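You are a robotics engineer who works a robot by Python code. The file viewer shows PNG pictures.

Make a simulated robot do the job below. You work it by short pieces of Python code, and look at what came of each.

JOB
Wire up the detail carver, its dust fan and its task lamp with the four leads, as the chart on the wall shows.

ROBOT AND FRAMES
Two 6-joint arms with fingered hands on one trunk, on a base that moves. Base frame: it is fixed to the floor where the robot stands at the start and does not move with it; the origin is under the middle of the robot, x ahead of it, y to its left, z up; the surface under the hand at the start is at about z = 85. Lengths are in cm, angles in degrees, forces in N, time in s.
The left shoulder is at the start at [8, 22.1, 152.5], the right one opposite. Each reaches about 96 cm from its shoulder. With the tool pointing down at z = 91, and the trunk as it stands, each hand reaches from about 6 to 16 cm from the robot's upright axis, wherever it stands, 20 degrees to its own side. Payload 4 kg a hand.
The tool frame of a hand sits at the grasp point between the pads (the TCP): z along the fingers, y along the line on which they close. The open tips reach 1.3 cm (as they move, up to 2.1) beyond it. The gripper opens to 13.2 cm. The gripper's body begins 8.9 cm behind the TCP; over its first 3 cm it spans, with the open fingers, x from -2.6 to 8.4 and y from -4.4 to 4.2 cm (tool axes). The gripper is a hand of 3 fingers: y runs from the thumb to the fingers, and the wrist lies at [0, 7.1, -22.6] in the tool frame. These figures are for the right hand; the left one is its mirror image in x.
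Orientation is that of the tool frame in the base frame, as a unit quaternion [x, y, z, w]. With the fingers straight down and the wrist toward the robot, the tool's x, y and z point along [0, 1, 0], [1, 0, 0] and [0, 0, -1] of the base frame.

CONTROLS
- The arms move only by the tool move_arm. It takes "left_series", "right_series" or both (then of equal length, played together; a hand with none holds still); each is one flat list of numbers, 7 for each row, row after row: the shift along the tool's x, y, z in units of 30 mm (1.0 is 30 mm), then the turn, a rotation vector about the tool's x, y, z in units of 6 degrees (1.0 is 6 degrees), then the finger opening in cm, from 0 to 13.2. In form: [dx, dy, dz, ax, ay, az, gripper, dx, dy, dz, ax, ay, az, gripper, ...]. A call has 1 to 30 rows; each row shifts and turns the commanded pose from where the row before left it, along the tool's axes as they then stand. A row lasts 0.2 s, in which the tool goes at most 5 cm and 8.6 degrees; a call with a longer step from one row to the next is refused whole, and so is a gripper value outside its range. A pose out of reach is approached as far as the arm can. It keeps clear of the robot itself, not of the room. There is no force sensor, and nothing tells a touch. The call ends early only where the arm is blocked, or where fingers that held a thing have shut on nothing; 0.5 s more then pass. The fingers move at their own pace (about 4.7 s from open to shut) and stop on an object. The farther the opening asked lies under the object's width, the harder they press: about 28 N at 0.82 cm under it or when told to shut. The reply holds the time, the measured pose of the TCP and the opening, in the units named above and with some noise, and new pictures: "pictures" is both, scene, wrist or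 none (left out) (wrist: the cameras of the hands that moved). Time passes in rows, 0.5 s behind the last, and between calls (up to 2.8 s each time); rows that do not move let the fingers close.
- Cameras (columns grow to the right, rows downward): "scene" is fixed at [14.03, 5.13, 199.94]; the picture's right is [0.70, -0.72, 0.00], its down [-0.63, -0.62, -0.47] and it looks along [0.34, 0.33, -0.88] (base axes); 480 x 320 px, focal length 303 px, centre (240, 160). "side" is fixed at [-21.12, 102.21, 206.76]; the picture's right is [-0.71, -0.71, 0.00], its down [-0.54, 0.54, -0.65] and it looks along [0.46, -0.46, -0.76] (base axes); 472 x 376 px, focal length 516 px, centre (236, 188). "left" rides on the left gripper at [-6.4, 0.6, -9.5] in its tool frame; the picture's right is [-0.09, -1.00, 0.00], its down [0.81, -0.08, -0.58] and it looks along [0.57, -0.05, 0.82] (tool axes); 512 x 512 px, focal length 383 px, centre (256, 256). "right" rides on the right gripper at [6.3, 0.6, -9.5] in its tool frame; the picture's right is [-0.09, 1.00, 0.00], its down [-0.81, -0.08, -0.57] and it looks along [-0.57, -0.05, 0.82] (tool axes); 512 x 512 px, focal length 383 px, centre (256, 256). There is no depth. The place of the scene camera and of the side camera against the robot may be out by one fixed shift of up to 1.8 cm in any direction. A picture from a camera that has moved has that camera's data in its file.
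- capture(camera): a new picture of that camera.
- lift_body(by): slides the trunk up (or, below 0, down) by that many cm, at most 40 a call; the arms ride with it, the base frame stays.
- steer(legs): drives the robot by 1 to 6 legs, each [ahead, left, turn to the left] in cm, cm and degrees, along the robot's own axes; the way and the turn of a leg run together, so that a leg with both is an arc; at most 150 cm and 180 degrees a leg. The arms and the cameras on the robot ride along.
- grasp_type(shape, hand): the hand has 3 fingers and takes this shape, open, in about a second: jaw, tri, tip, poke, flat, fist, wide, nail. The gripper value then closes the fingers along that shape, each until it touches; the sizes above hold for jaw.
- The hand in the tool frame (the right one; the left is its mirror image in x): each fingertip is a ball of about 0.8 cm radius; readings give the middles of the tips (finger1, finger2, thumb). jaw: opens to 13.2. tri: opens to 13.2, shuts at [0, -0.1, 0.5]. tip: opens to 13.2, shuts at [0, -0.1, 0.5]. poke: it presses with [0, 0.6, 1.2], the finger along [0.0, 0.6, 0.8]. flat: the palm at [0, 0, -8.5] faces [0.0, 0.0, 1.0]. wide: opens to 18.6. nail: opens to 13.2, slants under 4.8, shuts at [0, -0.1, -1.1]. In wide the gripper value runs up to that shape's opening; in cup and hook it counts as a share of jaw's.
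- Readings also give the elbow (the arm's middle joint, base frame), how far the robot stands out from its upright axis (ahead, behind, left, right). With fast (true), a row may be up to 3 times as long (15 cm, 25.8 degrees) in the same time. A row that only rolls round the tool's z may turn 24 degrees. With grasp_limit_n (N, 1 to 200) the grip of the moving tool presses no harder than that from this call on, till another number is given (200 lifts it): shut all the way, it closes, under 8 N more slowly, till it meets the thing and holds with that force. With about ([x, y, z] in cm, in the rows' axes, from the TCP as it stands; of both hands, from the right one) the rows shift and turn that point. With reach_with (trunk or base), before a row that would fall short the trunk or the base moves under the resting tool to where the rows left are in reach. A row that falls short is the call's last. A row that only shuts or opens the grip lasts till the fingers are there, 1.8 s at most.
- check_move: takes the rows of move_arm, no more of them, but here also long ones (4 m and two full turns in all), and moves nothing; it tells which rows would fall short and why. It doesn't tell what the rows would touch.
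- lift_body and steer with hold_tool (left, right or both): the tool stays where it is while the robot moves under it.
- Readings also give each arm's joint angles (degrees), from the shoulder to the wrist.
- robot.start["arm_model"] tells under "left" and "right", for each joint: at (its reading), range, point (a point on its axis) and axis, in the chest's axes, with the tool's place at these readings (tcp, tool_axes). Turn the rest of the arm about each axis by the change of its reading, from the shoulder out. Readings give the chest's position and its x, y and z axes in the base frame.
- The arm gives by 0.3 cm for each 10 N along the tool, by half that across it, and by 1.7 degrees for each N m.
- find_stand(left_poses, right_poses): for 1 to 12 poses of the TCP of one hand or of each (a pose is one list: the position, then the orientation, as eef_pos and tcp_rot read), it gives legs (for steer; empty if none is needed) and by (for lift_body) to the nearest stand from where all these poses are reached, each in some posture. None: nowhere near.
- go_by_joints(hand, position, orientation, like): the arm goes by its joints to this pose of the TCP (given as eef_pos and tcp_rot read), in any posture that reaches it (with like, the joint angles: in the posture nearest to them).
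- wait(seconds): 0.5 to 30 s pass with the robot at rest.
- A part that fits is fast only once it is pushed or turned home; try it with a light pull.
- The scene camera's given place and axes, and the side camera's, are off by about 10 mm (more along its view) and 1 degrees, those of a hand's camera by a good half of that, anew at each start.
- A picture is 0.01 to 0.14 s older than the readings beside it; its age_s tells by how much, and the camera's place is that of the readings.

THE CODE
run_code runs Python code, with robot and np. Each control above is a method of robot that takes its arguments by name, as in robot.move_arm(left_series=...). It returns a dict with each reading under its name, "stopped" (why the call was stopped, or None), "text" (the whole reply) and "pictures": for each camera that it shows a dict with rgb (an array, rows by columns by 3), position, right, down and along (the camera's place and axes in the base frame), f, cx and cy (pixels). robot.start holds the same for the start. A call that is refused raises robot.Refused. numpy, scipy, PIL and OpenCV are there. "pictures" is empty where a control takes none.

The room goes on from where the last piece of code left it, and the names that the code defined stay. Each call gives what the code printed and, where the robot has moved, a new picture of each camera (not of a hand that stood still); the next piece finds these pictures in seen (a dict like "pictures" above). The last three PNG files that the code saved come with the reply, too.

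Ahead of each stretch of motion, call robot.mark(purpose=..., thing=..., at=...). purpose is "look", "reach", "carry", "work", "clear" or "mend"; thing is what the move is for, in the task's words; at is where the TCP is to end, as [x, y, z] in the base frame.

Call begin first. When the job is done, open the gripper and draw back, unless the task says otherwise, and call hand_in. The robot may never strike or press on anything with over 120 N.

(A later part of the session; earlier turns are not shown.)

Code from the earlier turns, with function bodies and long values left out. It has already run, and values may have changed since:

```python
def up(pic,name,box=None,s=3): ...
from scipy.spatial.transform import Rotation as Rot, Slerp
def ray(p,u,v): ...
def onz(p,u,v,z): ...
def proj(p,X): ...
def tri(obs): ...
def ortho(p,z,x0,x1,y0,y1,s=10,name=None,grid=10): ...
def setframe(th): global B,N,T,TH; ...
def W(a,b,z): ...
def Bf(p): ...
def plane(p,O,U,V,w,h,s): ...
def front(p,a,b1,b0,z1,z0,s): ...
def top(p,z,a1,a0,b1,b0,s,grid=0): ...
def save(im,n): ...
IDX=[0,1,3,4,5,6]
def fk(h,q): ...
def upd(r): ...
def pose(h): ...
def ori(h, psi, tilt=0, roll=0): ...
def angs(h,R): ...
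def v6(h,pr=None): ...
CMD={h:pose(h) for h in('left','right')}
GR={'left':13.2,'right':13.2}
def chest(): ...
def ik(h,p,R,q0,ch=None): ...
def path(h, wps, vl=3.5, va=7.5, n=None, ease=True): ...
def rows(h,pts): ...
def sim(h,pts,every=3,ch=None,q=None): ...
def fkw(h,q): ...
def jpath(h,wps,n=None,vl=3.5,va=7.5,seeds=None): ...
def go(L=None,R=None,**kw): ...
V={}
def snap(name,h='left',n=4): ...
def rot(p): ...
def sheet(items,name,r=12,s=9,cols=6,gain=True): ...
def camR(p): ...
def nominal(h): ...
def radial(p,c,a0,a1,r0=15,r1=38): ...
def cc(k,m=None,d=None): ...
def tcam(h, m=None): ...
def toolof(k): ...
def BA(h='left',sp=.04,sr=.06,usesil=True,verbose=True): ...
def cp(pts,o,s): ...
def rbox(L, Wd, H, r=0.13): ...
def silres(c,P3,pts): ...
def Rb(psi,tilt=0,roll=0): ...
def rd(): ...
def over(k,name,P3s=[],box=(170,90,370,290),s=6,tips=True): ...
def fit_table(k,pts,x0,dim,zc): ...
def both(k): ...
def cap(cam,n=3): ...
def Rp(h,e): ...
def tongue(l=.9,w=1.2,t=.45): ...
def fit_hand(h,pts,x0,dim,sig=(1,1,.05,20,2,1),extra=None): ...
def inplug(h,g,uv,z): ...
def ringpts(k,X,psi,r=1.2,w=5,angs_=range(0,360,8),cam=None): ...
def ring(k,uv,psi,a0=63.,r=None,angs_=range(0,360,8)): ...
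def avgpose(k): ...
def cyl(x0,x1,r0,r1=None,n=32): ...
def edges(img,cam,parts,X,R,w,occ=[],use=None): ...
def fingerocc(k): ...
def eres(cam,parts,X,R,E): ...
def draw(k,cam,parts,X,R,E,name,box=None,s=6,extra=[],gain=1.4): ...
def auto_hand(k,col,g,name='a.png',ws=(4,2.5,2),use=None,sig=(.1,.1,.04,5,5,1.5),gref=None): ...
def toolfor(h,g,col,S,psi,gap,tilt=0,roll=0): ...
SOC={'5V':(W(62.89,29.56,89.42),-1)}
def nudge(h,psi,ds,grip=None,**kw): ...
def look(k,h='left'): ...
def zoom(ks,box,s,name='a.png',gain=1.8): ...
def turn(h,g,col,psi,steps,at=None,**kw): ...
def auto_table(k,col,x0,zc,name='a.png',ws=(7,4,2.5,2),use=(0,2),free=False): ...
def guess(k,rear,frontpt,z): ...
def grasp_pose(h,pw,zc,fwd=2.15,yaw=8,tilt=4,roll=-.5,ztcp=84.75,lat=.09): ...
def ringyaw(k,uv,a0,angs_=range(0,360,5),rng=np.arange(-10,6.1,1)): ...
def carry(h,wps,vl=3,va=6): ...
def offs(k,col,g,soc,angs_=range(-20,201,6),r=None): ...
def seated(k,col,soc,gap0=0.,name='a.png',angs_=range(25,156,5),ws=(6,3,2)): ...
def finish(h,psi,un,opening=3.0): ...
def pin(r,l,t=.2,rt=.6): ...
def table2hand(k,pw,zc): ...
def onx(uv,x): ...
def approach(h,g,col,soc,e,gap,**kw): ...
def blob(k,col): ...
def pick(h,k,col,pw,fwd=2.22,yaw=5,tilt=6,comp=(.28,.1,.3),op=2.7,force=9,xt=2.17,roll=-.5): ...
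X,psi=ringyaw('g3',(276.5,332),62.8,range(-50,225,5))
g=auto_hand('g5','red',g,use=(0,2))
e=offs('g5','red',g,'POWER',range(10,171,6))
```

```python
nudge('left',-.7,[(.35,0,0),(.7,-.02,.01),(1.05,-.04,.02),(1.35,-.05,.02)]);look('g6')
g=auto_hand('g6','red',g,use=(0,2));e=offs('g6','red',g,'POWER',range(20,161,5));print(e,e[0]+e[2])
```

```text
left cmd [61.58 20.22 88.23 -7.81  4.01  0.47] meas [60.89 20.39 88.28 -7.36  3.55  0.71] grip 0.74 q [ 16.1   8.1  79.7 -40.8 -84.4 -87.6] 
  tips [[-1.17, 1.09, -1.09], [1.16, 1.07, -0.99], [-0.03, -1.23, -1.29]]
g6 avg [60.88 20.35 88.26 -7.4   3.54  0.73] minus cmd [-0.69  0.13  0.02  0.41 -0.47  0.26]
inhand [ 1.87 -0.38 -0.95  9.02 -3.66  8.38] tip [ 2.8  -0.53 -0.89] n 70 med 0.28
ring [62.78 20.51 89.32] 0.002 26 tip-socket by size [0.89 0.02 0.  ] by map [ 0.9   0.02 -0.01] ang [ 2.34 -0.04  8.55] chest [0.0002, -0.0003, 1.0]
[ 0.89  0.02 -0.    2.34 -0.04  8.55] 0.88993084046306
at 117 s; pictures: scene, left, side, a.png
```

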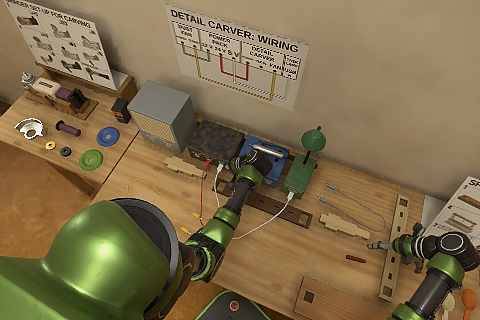

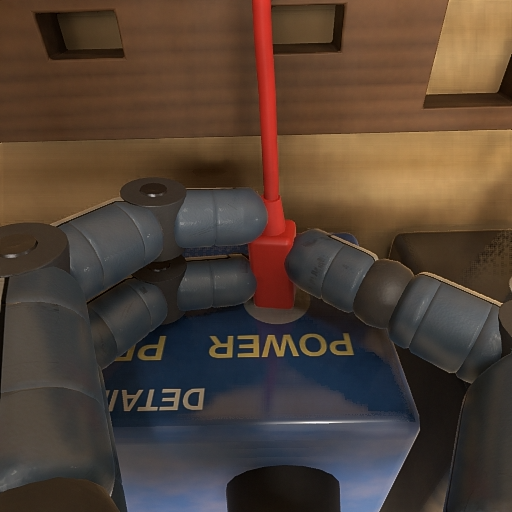

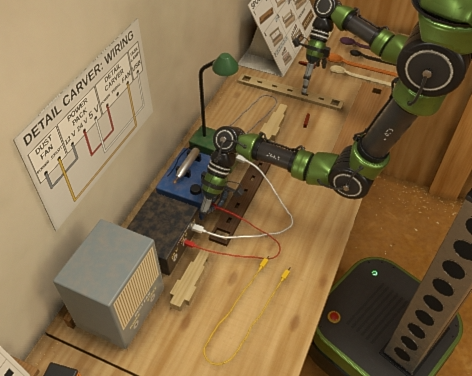

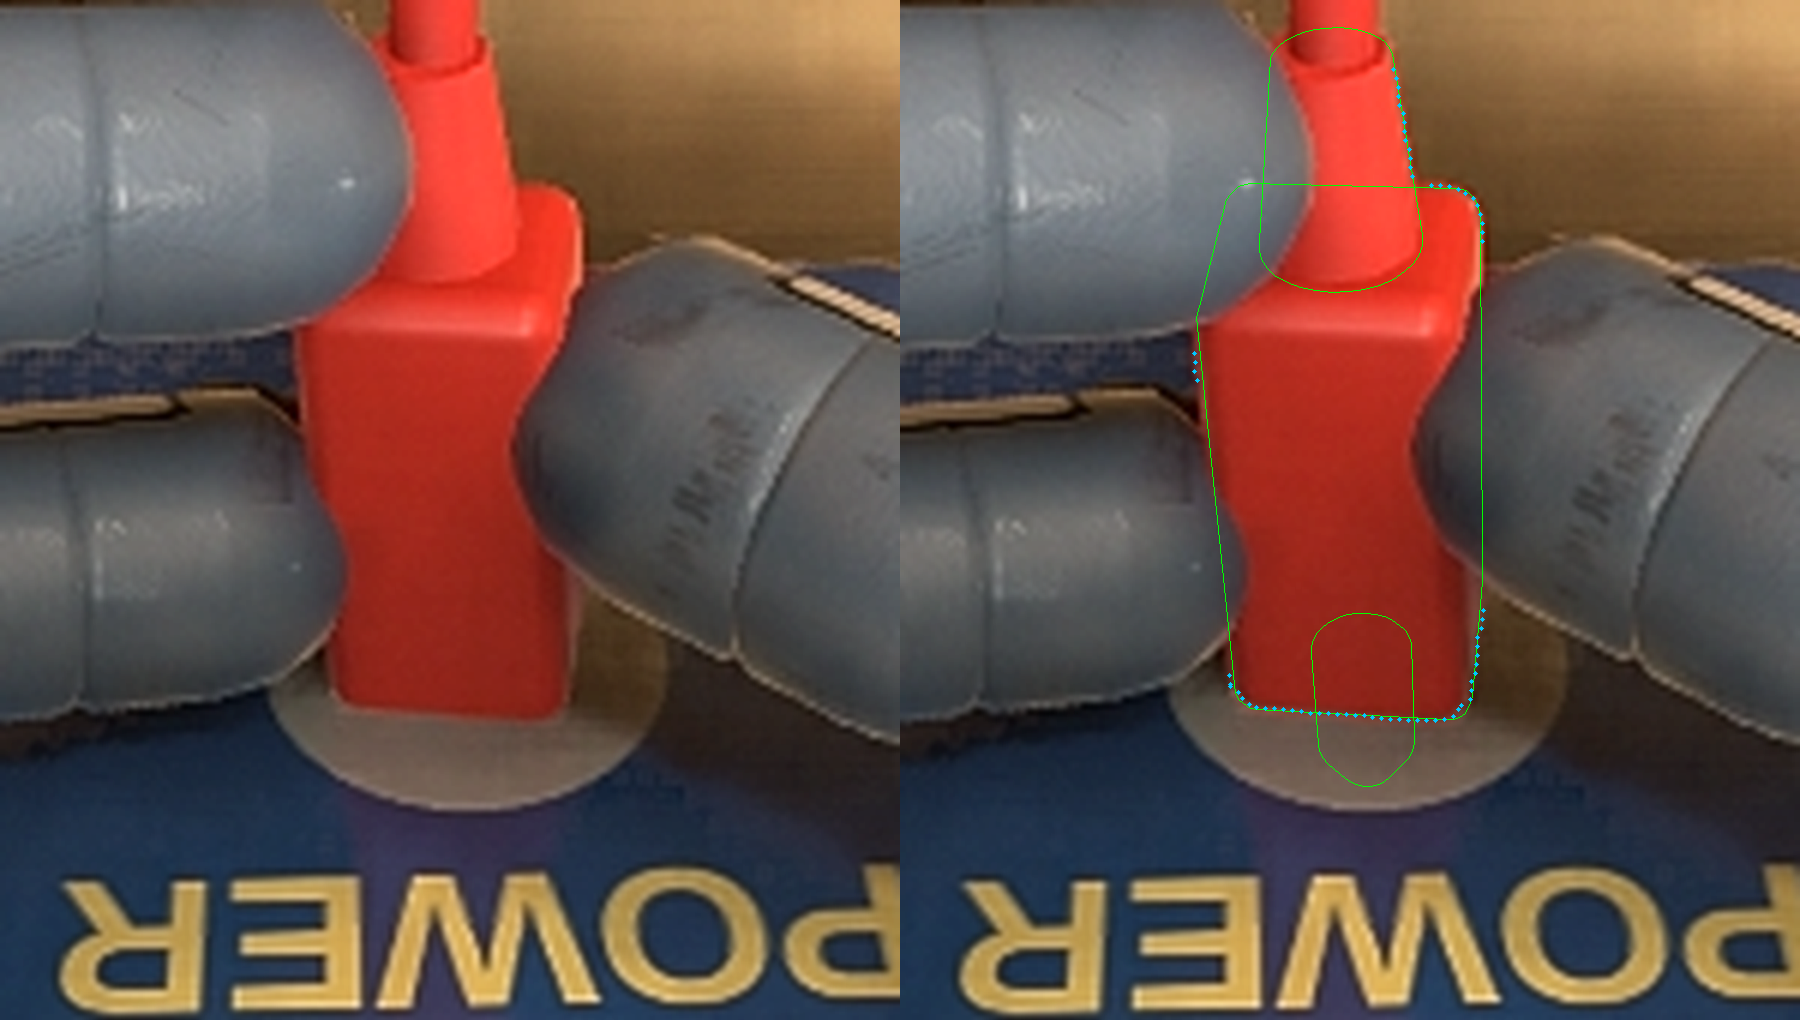

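```python
nudge('left',-.7,[(.14,.02,0),(.26,.04,0)]);look('g7')
g=auto_hand('g7','red',g,use=(0,2));e=offs('g7','red',g,'POWER',range(20,161,5));print(e,e[0]+e[2])
```

```text
left cmd [61.84 20.26 88.23 -7.81  4.01  0.47] meas [60.74 20.45 88.31 -7.59  3.44  0.73] grip 0.75 q [ 16.2   8.4  79.  -40.8 -84.2 -87.6] 
  tips [[-1.17, 1.09, -1.09], [1.16, 1.07, -0.99], [-0.03, -1.23, -1.29]]
g7 avg [60.86 20.45 88.3  -7.52  3.4   0.72] minus cmd [-0.98  0.19  0.06  0.29 -0.62  0.25]
inhand [ 1.85 -0.37 -0.98  8.87 -2.8   9.28] tip [ 2.77 -0.51 -0.93] n 69 med 0.18
ring [62.73 20.58 89.37] 0.003 26 tip-socket by size [0.88 0.02 0.02] by map [0.85 0.02 0.05] ang [2.08 0.67 9.47] chest [-0.0007, -0.0008, 1.0]
[0.87 0.02 0.03 2.08 0.67 9.47] 0.9020883748526294
at 117 s; pictures: scene, side, a.png
```

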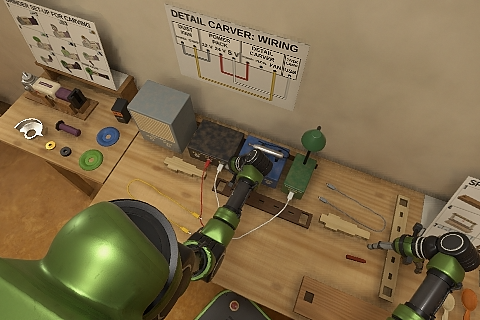

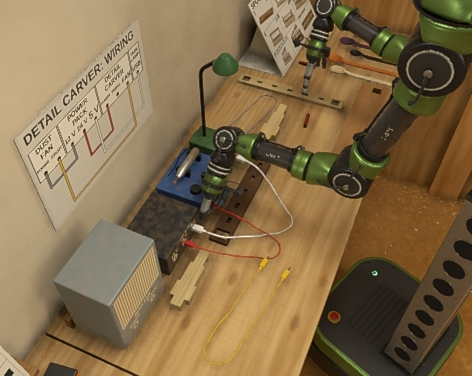

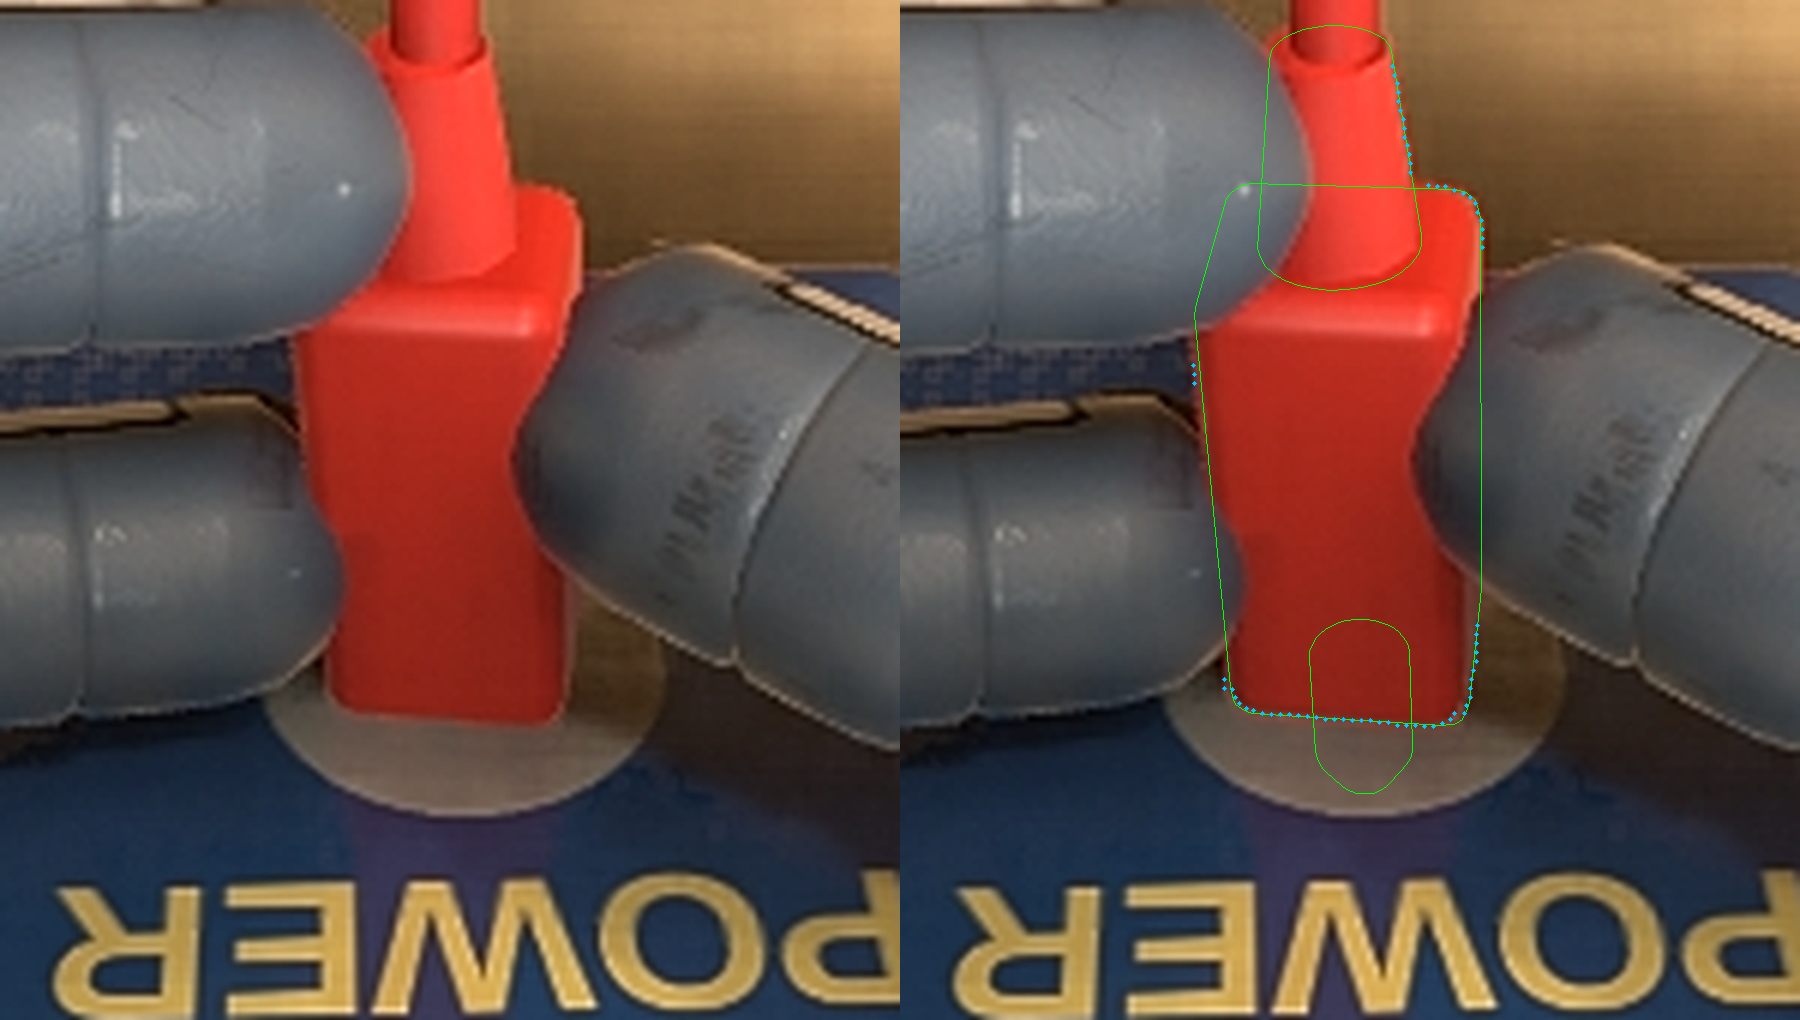

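```python
finish('left',-.7,(-1.02,.08,-.02));look('g8');seated('g8','red','POWER')
```

```text
left cmd [60.82 20.35 88.21 -7.81  4.01  0.47] meas [60.82 20.47 88.39 -7.59  3.91  0.79] grip 0.75 q [ 16.2   7.4  80.6 -40.7 -84.1 -87.7] 
  tips [[-1.17, 1.09, -1.09], [1.16, 1.07, -0.99], [-0.03, -1.23, -1.29]]
left cmd [60.55 20.36 88.21 -7.81  4.01  0.47] meas [60.67 20.35 88.36 -7.59  3.89  0.67] grip 0.81 q [ 16.2   7.1  81.1 -40.7 -84.2 -87.8] 
  tips [[-1.17, 1.09, -1.09], [1.12, 1.21, -1.03], [0.05, -1.27, -1.28]]
pull chest [0.0026, 0.0004, 1.0]
left cmd [60.75 20.35 88.21 -7.81  4.01  0.47] meas [60.83 20.44 88.34 -7.59  3.89  0.67] grip 2.89 q [ 16.2   7.4  80.6 -40.7 -84.  -87.7] 
  tips [[-1.18, 2.29, -1.03], [1.15, 2.28, -0.93], [-0.03, -2.37, -1.19]]
free chest [0.0027, 0.0004, 1.0]
g8 avg [60.78 20.45 88.34 -7.56  3.89  0.68] minus cmd [ 0.03  0.1   0.13  0.24 -0.13  0.21]
ring [62.72 20.57 89.48] 0.003 gap,lat,yaw,pitch,roll [ 0.15 -0.03  0.27 -6.27  6.56] 163
at 120 s; pictures: scene, left, side, a.png
```

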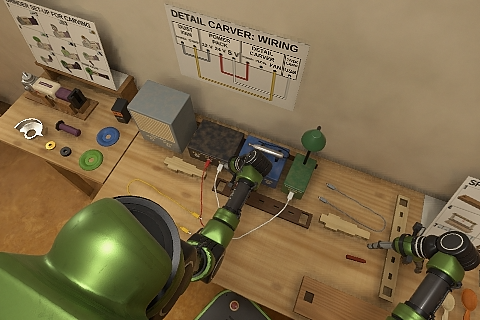

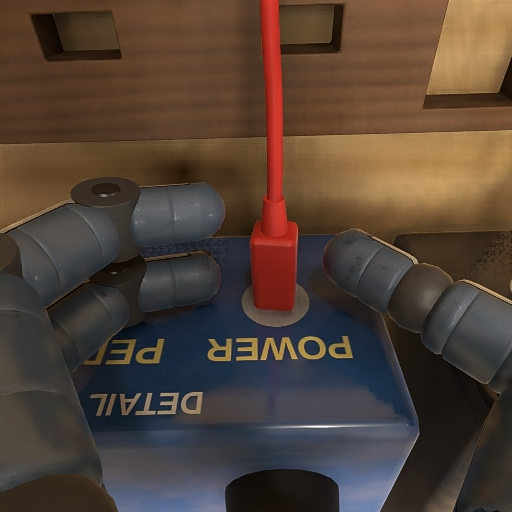

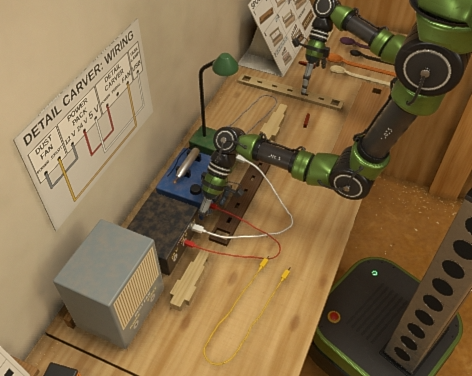

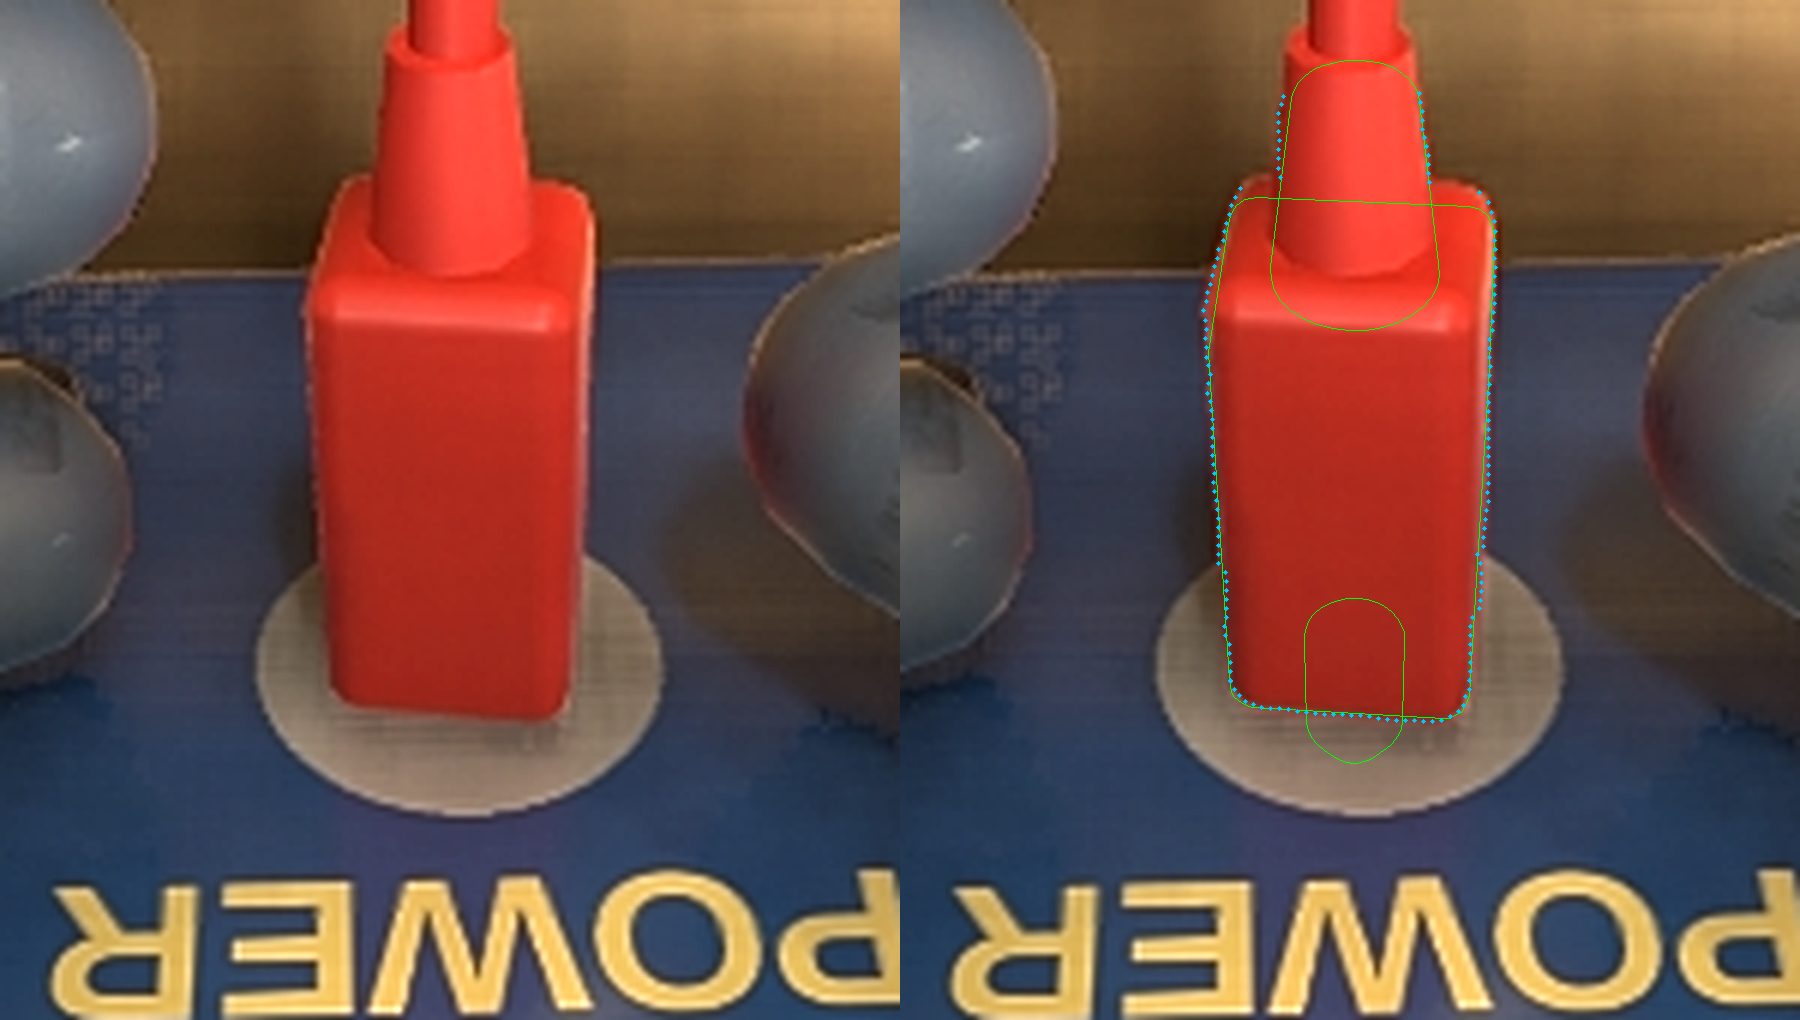

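```python
for k,s in(('g8','POWER'),('f9','24V'),('f8','24V')):
    try:
        gg=auto_hand(k,'red',np.array([1.9,-.35,-.95,7,-2,5]),None,ws=(10,6,3,2),use=(0,2),sig=(1,1,1,10,10,10));e=offs(k,'red',gg,s,range(0,181,5));print(k,e,e[0]+e[2])
    except Exception as ex: print(k,ex)
zoom(['f8','f9','g7','g8'],(230,190,320,340),5,gain=1.4)
```

```text
inhand [ 1.83 -0.35 -1.09  7.44 -3.54  9.81] tip [ 2.76 -0.48 -1.03] n 175 med 0.19
ring [62.77 20.57 89.43] 0.003 37 tip-socket by size [ 0.72 -0.    0.14] by map [ 0.68 -0.01  0.17] ang [0.61 0.4  9.98] chest [0.0027, 0.0004, 1.0]
g8 [ 0.71 -0.    0.15  0.61  0.4   9.98] 0.8586597564460587
inhand [ 1.9  -0.45 -0.99  7.84 -4.93  9.54] tip [ 2.82 -0.58 -0.91] n 171 med 0.2
ring [63.15 35.05 89.32] 0.002 37 tip-socket by size [0.63 0.04 0.22] by map [0.75 0.03 0.11] ang [ 0.19 -0.24  0.94] chest [0.0027, 0.0004, 1.0]
f9 [ 0.67  0.03  0.18  0.19 -0.24  0.94] 0.8529536336694625
inhand [ 1.83 -0.4  -0.99  7.81 -4.04 10.28] tip [ 2.75 -0.53 -0.92] n 75 med 0.22
ring [63.04 34.99 89.23] 0.003 29 tip-socket by size [0.7  0.03 0.2 ] by map [0.82 0.01 0.08] ang [0.43 0.2  1.73] chest [0.0027, 0.0004, 1.0]
f8 [0.75 0.02 0.16 0.43 0.2  1.73] 0.9038452679574508
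at 120 s; pictures: a.png
```

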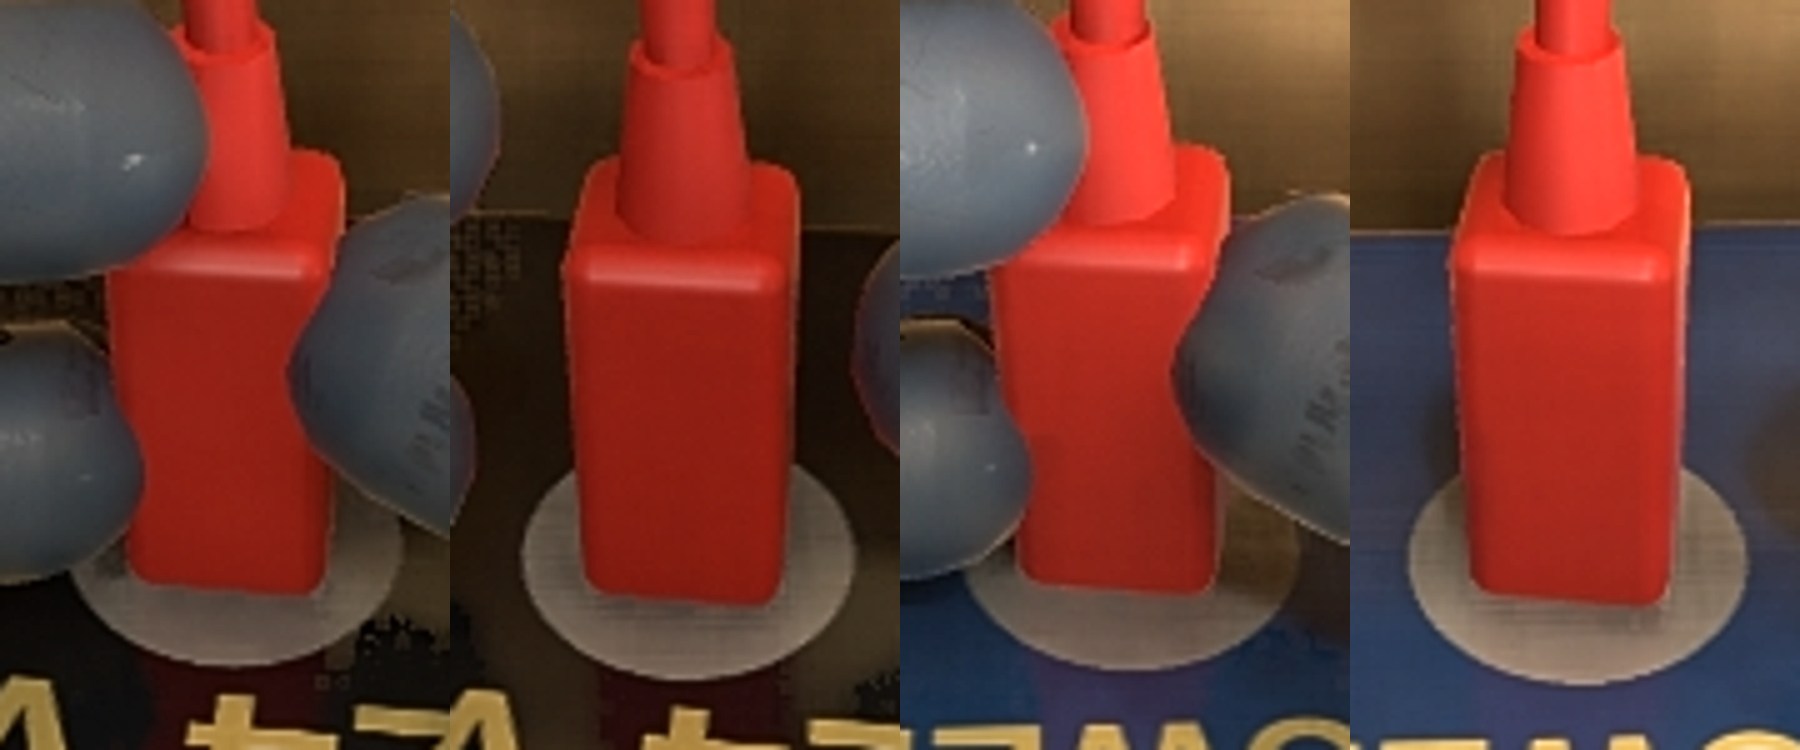

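```python
sc=cap('scene');sd=cap('side')
save(np.hstack([top(sc,85.,90,15,80,-45,7,10)]),'a.png');save(top(sd,85.,90,15,80,-45,7,10),'b.png')
def chB(a,b,hd,dz): return W(a,b,152.57+dz),Rb(hd)
need={'left':[([41.3,32.3,84.5,-104,8,0],[-30,-30,0,110,-13,-38,-150]),([34.5,33,84.5,-104,6,0],[-30,-30,0,110,-13,-38,-150]),([62,54,88.3,-7,8,0],[0,0,0,90,-40,-85,-88]),([62,9.5,88.3,-7,5,0],[-40,20,0,60,-40,-85,-60]),([62,62,88.3,-7,8,0],[0,0,0,90,-40,-85,-88])],
'right':[([66,-15,84.5,86,6,0],[20,10,0,70,15,-35,150]),([73,-16,84.5,86,6,0],[20,10,0,70,15,-35,150]),([62,40.5,88.3,6,5,0],[-40,20,0,60,145,90,125])]}
for st in [(8,27,0,-10),(6,25,0,-14),(8,24,0,-10),(5,24,0,-16),(8,24,-5,-12)]:
    print(st)
    for h in need:
        for x_,q0 in need[h]:
            q,e_,P_=ik(h,W(*x_[:3]),ori(h,*x_[3:]),q0,chB(*st));print('  ',h,x_[:2],q[IDX].round(0),'e%.2f'%e_,'elb',P_[3].round(0))
print([Bf(onz(sd,u/3,v/3,z)).round(0) for z in(25,35) for u,v in((1120,775),(945,965),(1385,940),(1215,1125),(1002,950))])
print(Bf(tri([(sc,704/3,916/3),(sd,1002/3,950/3)])[0]))
```

```text
(8, 27, 0, -10)
   left [41.3, 32.3] [ -31.  -24.  120.   -6.  -56. -158.] e0.00 elb [  6.  55. 107.]
   left [34.5, 33] [ -43.  -33.  125.  -17.  -56. -144.] e0.00 elb [  3.  61. 109.]
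   left [62, 54] [ -2.   7.  97. -39. -92. -98.] e0.00 elb [ 24.  49. 106.]
   left [62, 9.5] [ -47.   48.   32.  -33. -103.  -49.] e0.00 elb [ 36.  27. 120.]
   left [62, 62] [   9.    8.   96.  -36.  -85. -106.] e0.00 elb [ 24.  50. 106.]
   right [66, -15] [ 27.  16.  79.  21. -61. 155.] e0.00 elb [ 28.  -1. 108.]
   right [73, -16] [ 24.  28.  61.  21. -54. 155.] e0.00 elb [ 35.  -4. 111.]
   right [62, 40.5] [-44.  40.  46. 145. 108. 126.] e0.00 elb [ 35.  24. 117.]
(6, 25, 0, -14)
   left [41.3, 32.3] [ -24.  -22.  125.   -1.  -63. -167.] e0.00 elb [  4.  51. 102.]
   left [34.5, 33] [ -34.  -32.  132.   -9.  -61. -156.] e0.00 elb [ -0.  56. 105.]
   left [62, 54] [   1.   11.   99.  -39.  -94. -103.] e0.00 elb [ 25.  47. 103.]
   left [62, 9.5] [ -44.   45.   44.  -36. -109.  -57.] e0.00 elb [ 35.  26. 115.]
   left [62, 62] [  11.   12.   97.  -35.  -88. -111.] e0.00 elb [ 25.  49. 103.]
   right [66, -15] [ 23.  18.  83.  18. -65. 160.] e0.00 elb [ 27.  -3. 104.]
   right [73, -16] [ 22.  29.  65.  18. -59. 160.] e0.00 elb [ 34.  -5. 108.]
   right [62, 40.5] [-44.  47.  41. 145. 109. 125.] e0.00 elb [ 35.  24. 116.]
(8, 24, 0, -10)
   left [41.3, 32.3] [ -24.  -26.  121.   -1.  -55. -167.] e0.00 elb [  4.  51. 107.]
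   left [34.5, 33] [ -35.  -36.  127.  -11.  -52. -153.] e0.00 elb [  0.  57. 110.]
   left [62, 54] [   2.    7.   97.  -38.  -89. -101.] e0.00 elb [ 24.  46. 106.]
   left [62, 9.5] [ -45.   41.   45.  -35. -107.  -55.] e0.00 elb [ 35.  27. 117.]
   left [62, 62] [  13.    9.   95.  -35.  -83. -109.] e0.00 elb [ 25.  48. 106.]
   right [66, -15] [ 23.  14.  82.  19. -60. 159.] e0.00 elb [ 27.  -3. 107.]
   right [73, -16] [ 21.  26.  65.  19. -54. 159.] e0.00 elb [ 34.  -5. 110.]
   right [62, 40.5] [-46.  47.  34. 147. 104. 131.] e0.00 elb [ 36.  23. 120.]
(5, 24, 0, -16)
   left [41.3, 32.3] [ -21.  -20.  128.    2.  -67. -170.] e0.00 elb [  4.  49. 100.]
   left [34.5, 33] [ -30.  -31.  135.   -6.  -64. -161.] e0.00 elb [ -1.  54. 103.]
   left [62, 54] [   2.   13.   99.  -38.  -96. -106.] e0.00 elb [ 25.  46. 101.]
   left [62, 9.5] [ -43.   45.   48.  -37. -111.  -60.] e0.00 elb [ 34.  26. 113.]
   left [62, 62] [  12.   15.   97.  -35.  -90. -113.] e0.00 elb [ 26.  49. 101.]
   right [66, -15] [ 22.  19.  85.  17. -67. 163.] e0.00 elb [ 27.  -4. 102.]
   right [73, -16] [ 20.  30.  67.  17. -61. 163.] e0.00 elb [ 33.  -6. 106.]
   right [62, 40.5] [-44.  50.  38. 145. 109. 125.] e0.00 elb [ 35.  24. 116.]
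(8, 24, -5, -12)
   left [41.3, 32.3] [ -19.  -29.  127.   -1.  -57. -166.] e0.00 elb [  4.  51. 106.]
   left [34.5, 33] [ -32.  -39.  132.  -13.  -54. -151.] e0.00 elb [  1.  58. 109.]
   left [62, 54] [   8.    5.  103.  -38.  -92. -104.] e0.00 elb [ 24.  46. 104.]
   left [62, 9.5] [ -40.   36.   57.  -36. -113.  -58.] e0.00 elb [ 35.  27. 113.]
   left [62, 62] [  19.    7.  101.  -34.  -85. -112.] e0.00 elb [ 25.  47. 104.]
   right [66, -15] [ 17.  16.  82.  18. -62. 161.] e0.00 elb [ 27.  -4. 106.]
   right [73, -16] [ 15.  28.  64.  18. -55. 161.] e0.00 elb [ 34.  -6. 109.]
   right [62, 40.5] [-50.  53.  26. 147. 102. 131.] e0.00 elb [ 36.  24. 121.]
[array([ 12., -26.,  25.]), array([26., 10., 25.]), array([-25., -15.,  25.]), array([-10.,  17.,  25.]), array([20.,  5., 25.]), array([ 13., -19.,  35.]), array([25., 15., 35.]), array([-22.,  -9.,  35.]), array([-8., 22., 35.]), array([20., 11., 35.])]
[20.06  4.91 24.24]
at 120 s; pictures: a.png, b.png
```

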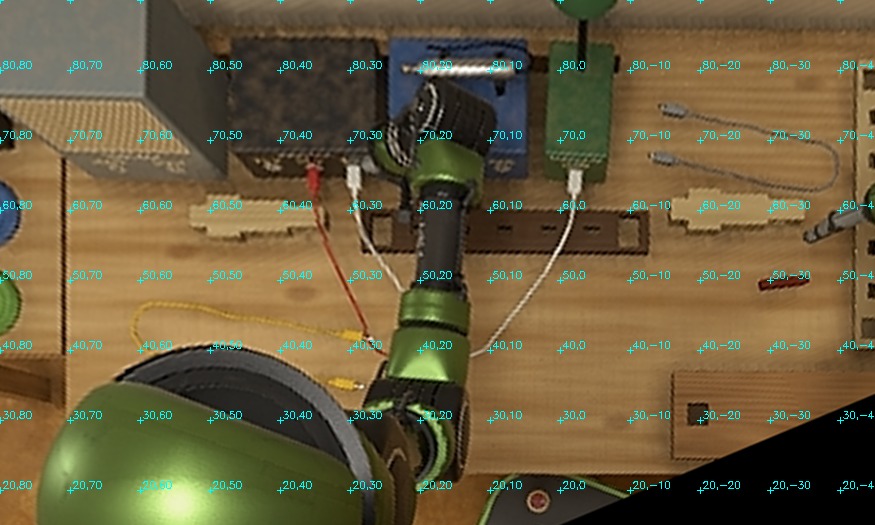

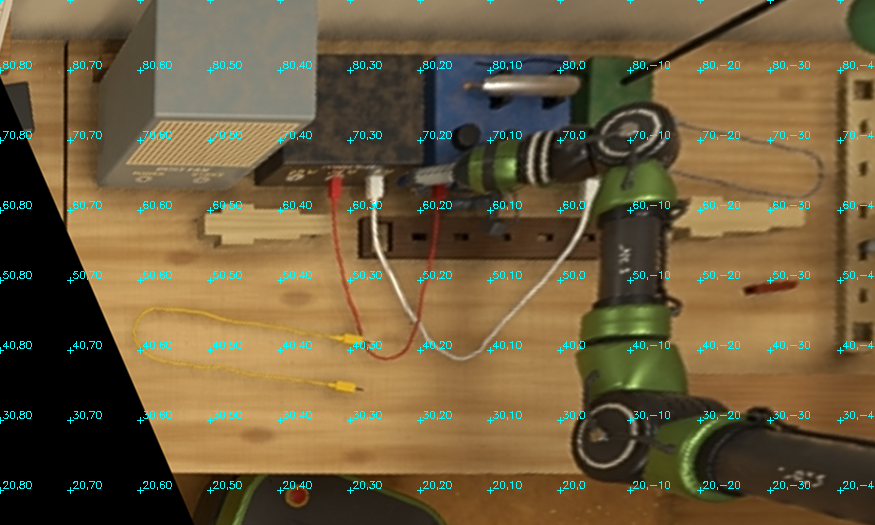

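```python
def P7(h,x): return [float(v) for v in np.r_[W(*x[:3]),Rot.from_matrix(ori(h,*x[3:6])).as_quat()]]
r=robot.find_stand(left_poses=[P7('left',x_) for x_,_ in need['left']],right_poses=[P7('right',x_) for x_,_ in need['right']]);print(r['text'])
r=robot.find_stand(left_poses=[P7('left',x_) for x_,_ in need['left']]);print(r['text'])
r=robot.find_stand(right_poses=[P7('right',x_) for x_,_ in need['right']]);print(r['text'])
up(sd,'a.png',(280,140,472,376),5);up(sc,'b.png',(0,120,300,320),5)
```

```text
legs: None
by: None
legs: [[7.5, 7.5, 0.0]]
by: -10.0
legs: [[7.5, 22.5, 0.0], [0.0, 0.0, 60.0]]
by: 0.0
at 120 s; pictures: scene, side, a.png, b.png
```

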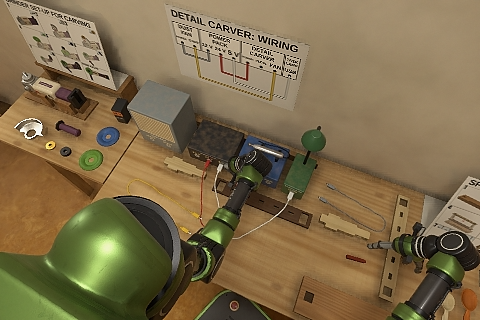

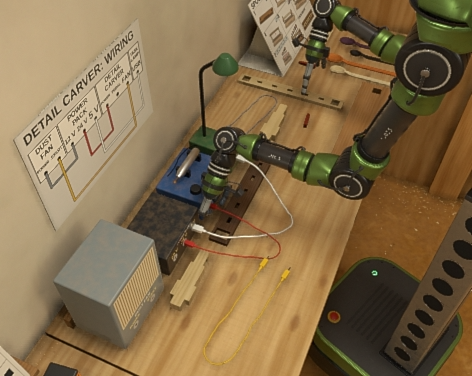

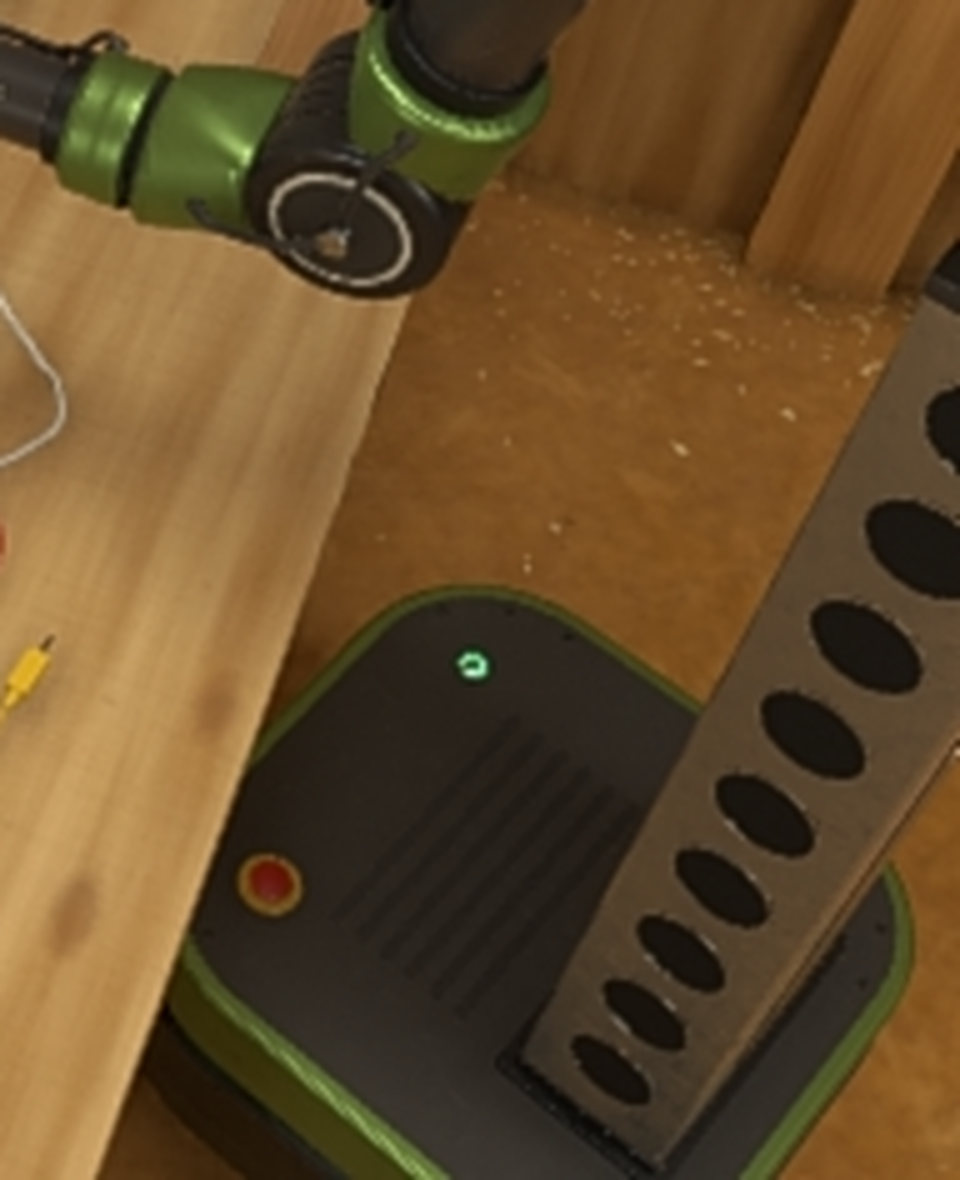

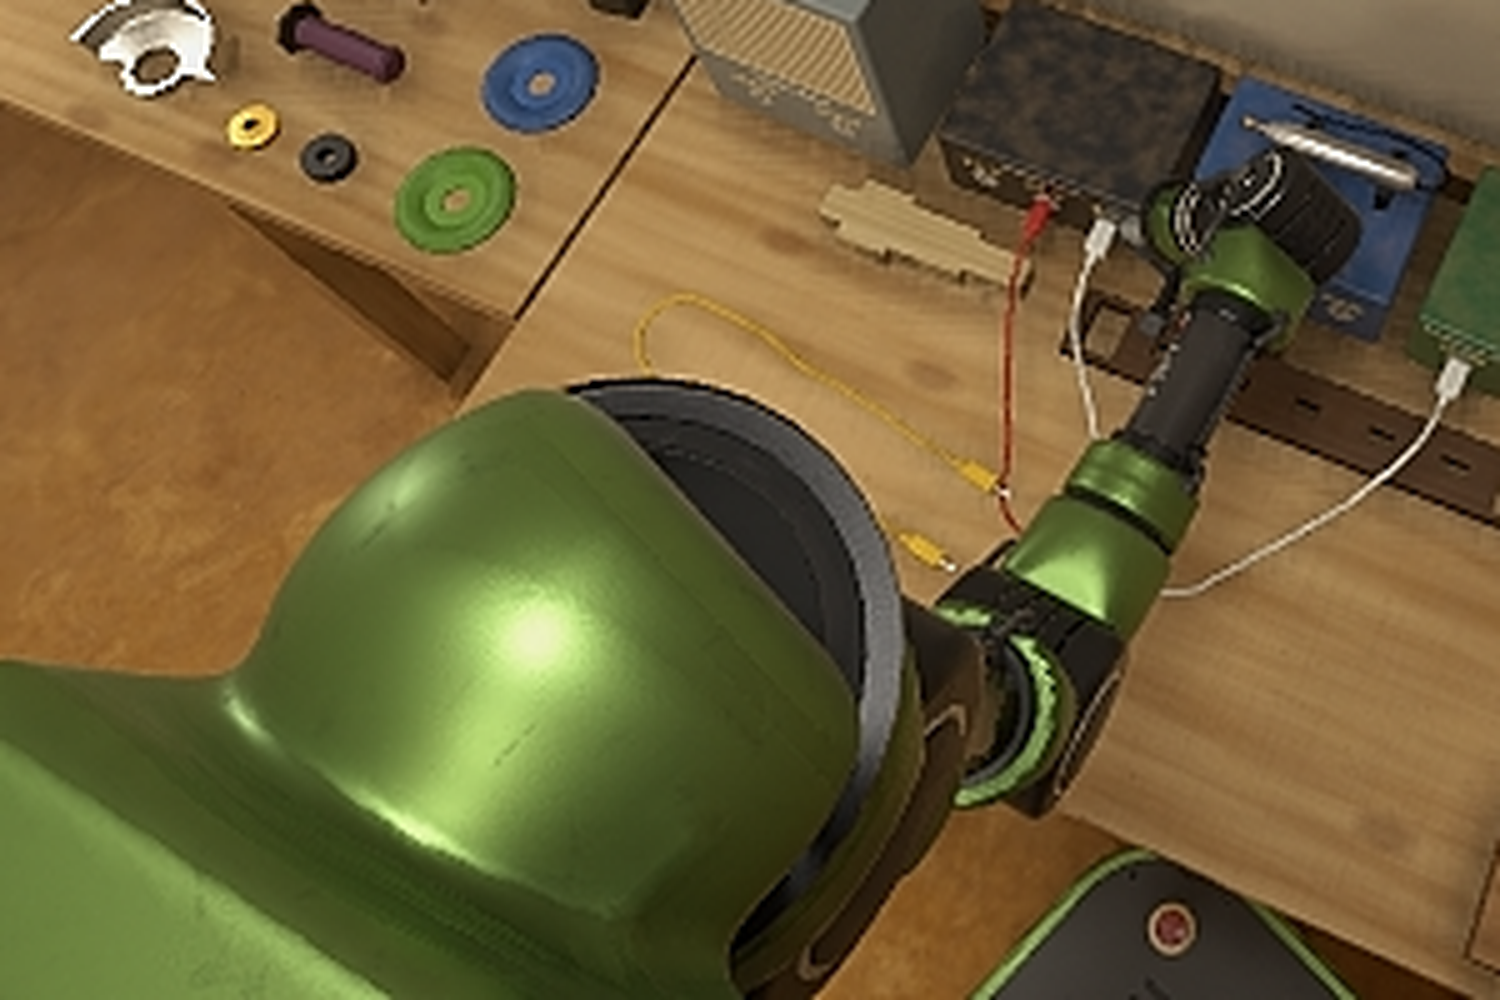

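```python
xl=[48,26,95,-55,6,0];xr=[58,-20,95,98,6,0]
x0=v6('left',CMD['left'])
pl=path('left',[np.r_[x0+[-.5,0,3,0,0,0],3],[55,22,95,-25,6,0,2.7],xl+[2.7]],n=15)
pr=path('right',[xr+[2.7]],n=15)
ql=sim('left',pl,5);qr=sim('right',pr,5)
for t,dz in((.25,0),(.5,0),(.75,0),(1,0),(1,-9)):
    ch=chB(10*t,27*t,-21.7*(1-t),dz)
    ql,e1,P1=ik('left',W(*xl[:3]),ori('left',*xl[3:]),ql,ch);qr,e2,P2=ik('right',W(*xr[:3]),ori('right',*xr[3:]),qr,ch)
    print(t,ql[IDX].round(0),round(e1,2),qr[IDX].round(0),round(e2,2))
st=(10,27,0,-9)
for h in need:
    for x_,q0 in need[h]:
        q,e_,P_=ik(h,W(*x_[:3]),ori(h,*x_[3:]),q0,chB(*st));print('  ',h,x_[:2],q[IDX].round(0),'e%.2f'%e_,'elb',P_[3].round(0))
print(robot.check_move(left_series=rows('left',pl)[0],right_series=rows('right',pr)[0])['text'][:600])
```

```text
0 [60.7 20.4 89.2 -7.8  4.   0.5] q [ 16.   8.  82. -40. -85. -89.] e0.00 elb [ 24.  17. 116.] wr [ 58.  13. 112.]
5 [ 55.9  21.7  94.8 -21.7   5.8   0. ] q [  19.   -4.  104.  -36.  -82. -108.] e0.00 elb [ 17.  17. 115.] wr [ 51.  16. 117.]
10 [ 50.6  24.1  95.  -42.4   6.    0. ] q [  28.  -14.  114.  -23.  -67. -133.] e0.00 elb [ 10.  17. 115.] wr [ 44.  21. 117.]
14 [ 48.  26.  95. -55.   6.   0.] q [  36.  -18.  117.  -10.  -60. -155.] e0.00 elb [  8.  15. 116.] wr [ 41.  24. 117.]
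0 [ 50.3 -36.4  97.9 172.1   0.2   3.9] q [  -2.   25.   72.   36. -103.   85.] e0.00 elb [ 17. -30. 120.] wr [ 50. -42. 121.]
5 [ 53.2 -30.2  96.8 144.3   2.4   2.4] q [ -8.  23.  73.  35. -84. 113.] e0.00 elb [ 17. -28. 120.] wr [ 50. -36. 120.]
10 [ 56.2 -23.9  95.7 115.5   4.6   0.9] q [-16.  22.  73.  25. -64. 146.] e0.00 elb [ 17. -25. 119.] wr [ 51. -28. 118.]
14 [ 58. -20.  95.  98.   6.   0.] q [-22.  23.  71.  12. -54. 171.] e0.00 elb [ 17. -23. 119.] wr [ 51. -23. 117.]
0.25 [  12.  -20.  119.  -22.  -64. -135.] 0.0 [ -8.  16.  80.  17. -59. 163.] 0.0
0.5 [ -11.  -18.  117.  -31.  -73. -119.] 0.0 [  7.  11.  87.  23. -64. 153.] 0.0
0.75 [ -31.  -13.  113.  -36.  -82. -107.] 0.0 [ 23.   8.  90.  28. -69. 143.] 0.0
1 [-47.  -6. 106. -39. -89. -99.] 0.0 [ 40.   9.  90.  33. -75. 133.] 0.0
1 [ -47.   -3.  119.  -39. -100. -109.] 0.0 [ 40.  11. 102.  32. -87. 140.] 0.0
   left [41.3, 32.3] [ -34.  -26.  120.   -8.  -54. -155.] e0.00 elb [  7.  56. 108.]
   left [34.5, 33] [ -48.  -35.  125.  -21.  -55. -137.] e0.00 elb [  5.  63. 111.]
   left [62, 54] [ -2.   4.  99. -39. -91. -97.] e0.00 elb [ 24.  49. 107.]
   left [62, 9.5] [ -48.   44.   38.  -33. -105.  -49.] e0.00 elb [ 37.  27. 119.]
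   left [62, 62] [   9.    5.   98.  -36.  -84. -106.] e0.00 elb [ 24.  50. 107.]
   right [66, -15] [ 28.  13.  82.  22. -61. 153.] e0.00 elb [ 28.  -1. 108.]
   right [73, -16] [ 25.  25.  65.  22. -55. 154.] e0.00 elb [ 35.  -3. 111.]
   right [62, 40.5] [-46.  37.  50. 145. 109. 126.] e0.00 elb [ 36.  23. 116.]
every row is in reach
left fingertips at the last pose, as now bent (base frame): [[32.6, 40.9, 96.0], [34.6, 39.5, 96.3], [36.2, 44.1, 96.3]]
right fingertips at the last pose, as now bent (base frame): [[55.3, -2.0, 94.4], [54.1, 0.1, 94.6], [67.7, 6.4, 94.7]]
at 120 s; pictures: scene, side
```

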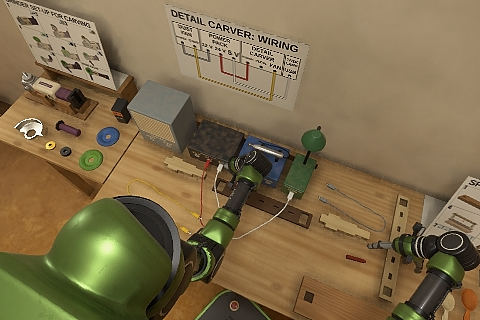

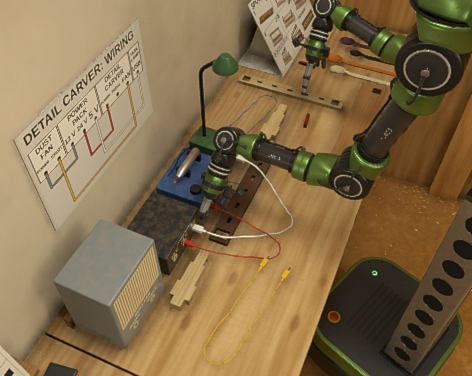

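```python
robot.mark(purpose='clear',thing='red lead',at=[float(v) for v in W(*xl[:3])])
snap('r2','right')
upd(robot.grasp_type(shape='nail',hand='right'));GR['right']=13.2
xr=[58,-21,95,112,6,0]
pl=path('left',[np.r_[x0+[-.5,0,3,0,0,0],3],[55,22,95,-25,6,0,2.7],xl+[2.7]],n=13)
pr=path('right',[xr+[2.7]],n=13);pr[:,6]=2.7
go(L=pl,R=pr);look('h0');snap('r3','right')
up(V['h0'],'a.png',s=2);up(V['r3'],'b.png',s=2)
```

```text
left cmd [ 48.  26.  95. -55.   6.  -0.] meas [ 48.09  26.29  95.09 -55.12   5.77  -0.07] grip 2.71 q [  36.3  -18.5  118.    -9.9  -60.3 -155.8] 
  tips [[-1.16, 2.29, -0.96], [1.24, 2.27, -1.15], [0.04, -2.3, -1.17]]
right cmd [ 58. -21.  95. 112.   6.  -0.] meas [ 57.81 -21.28  95.14 112.12   5.93  -0.46] grip 2.75 q [-18.8  23.1  70.2  23.8 -59.2 151.2] 
  tips [[1.12, 2.12, -1.11], [-1.2, 2.12, -1.11], [0.02, -2.36, -1.17]]
h0 avg [ 48.12  26.3   95.07 -55.11   5.77  -0.06] minus cmd [ 0.12  0.3   0.07 -0.11 -0.23 -0.06]
at 124 s; pictures: scene, right, left, side, a.png, b.png
```

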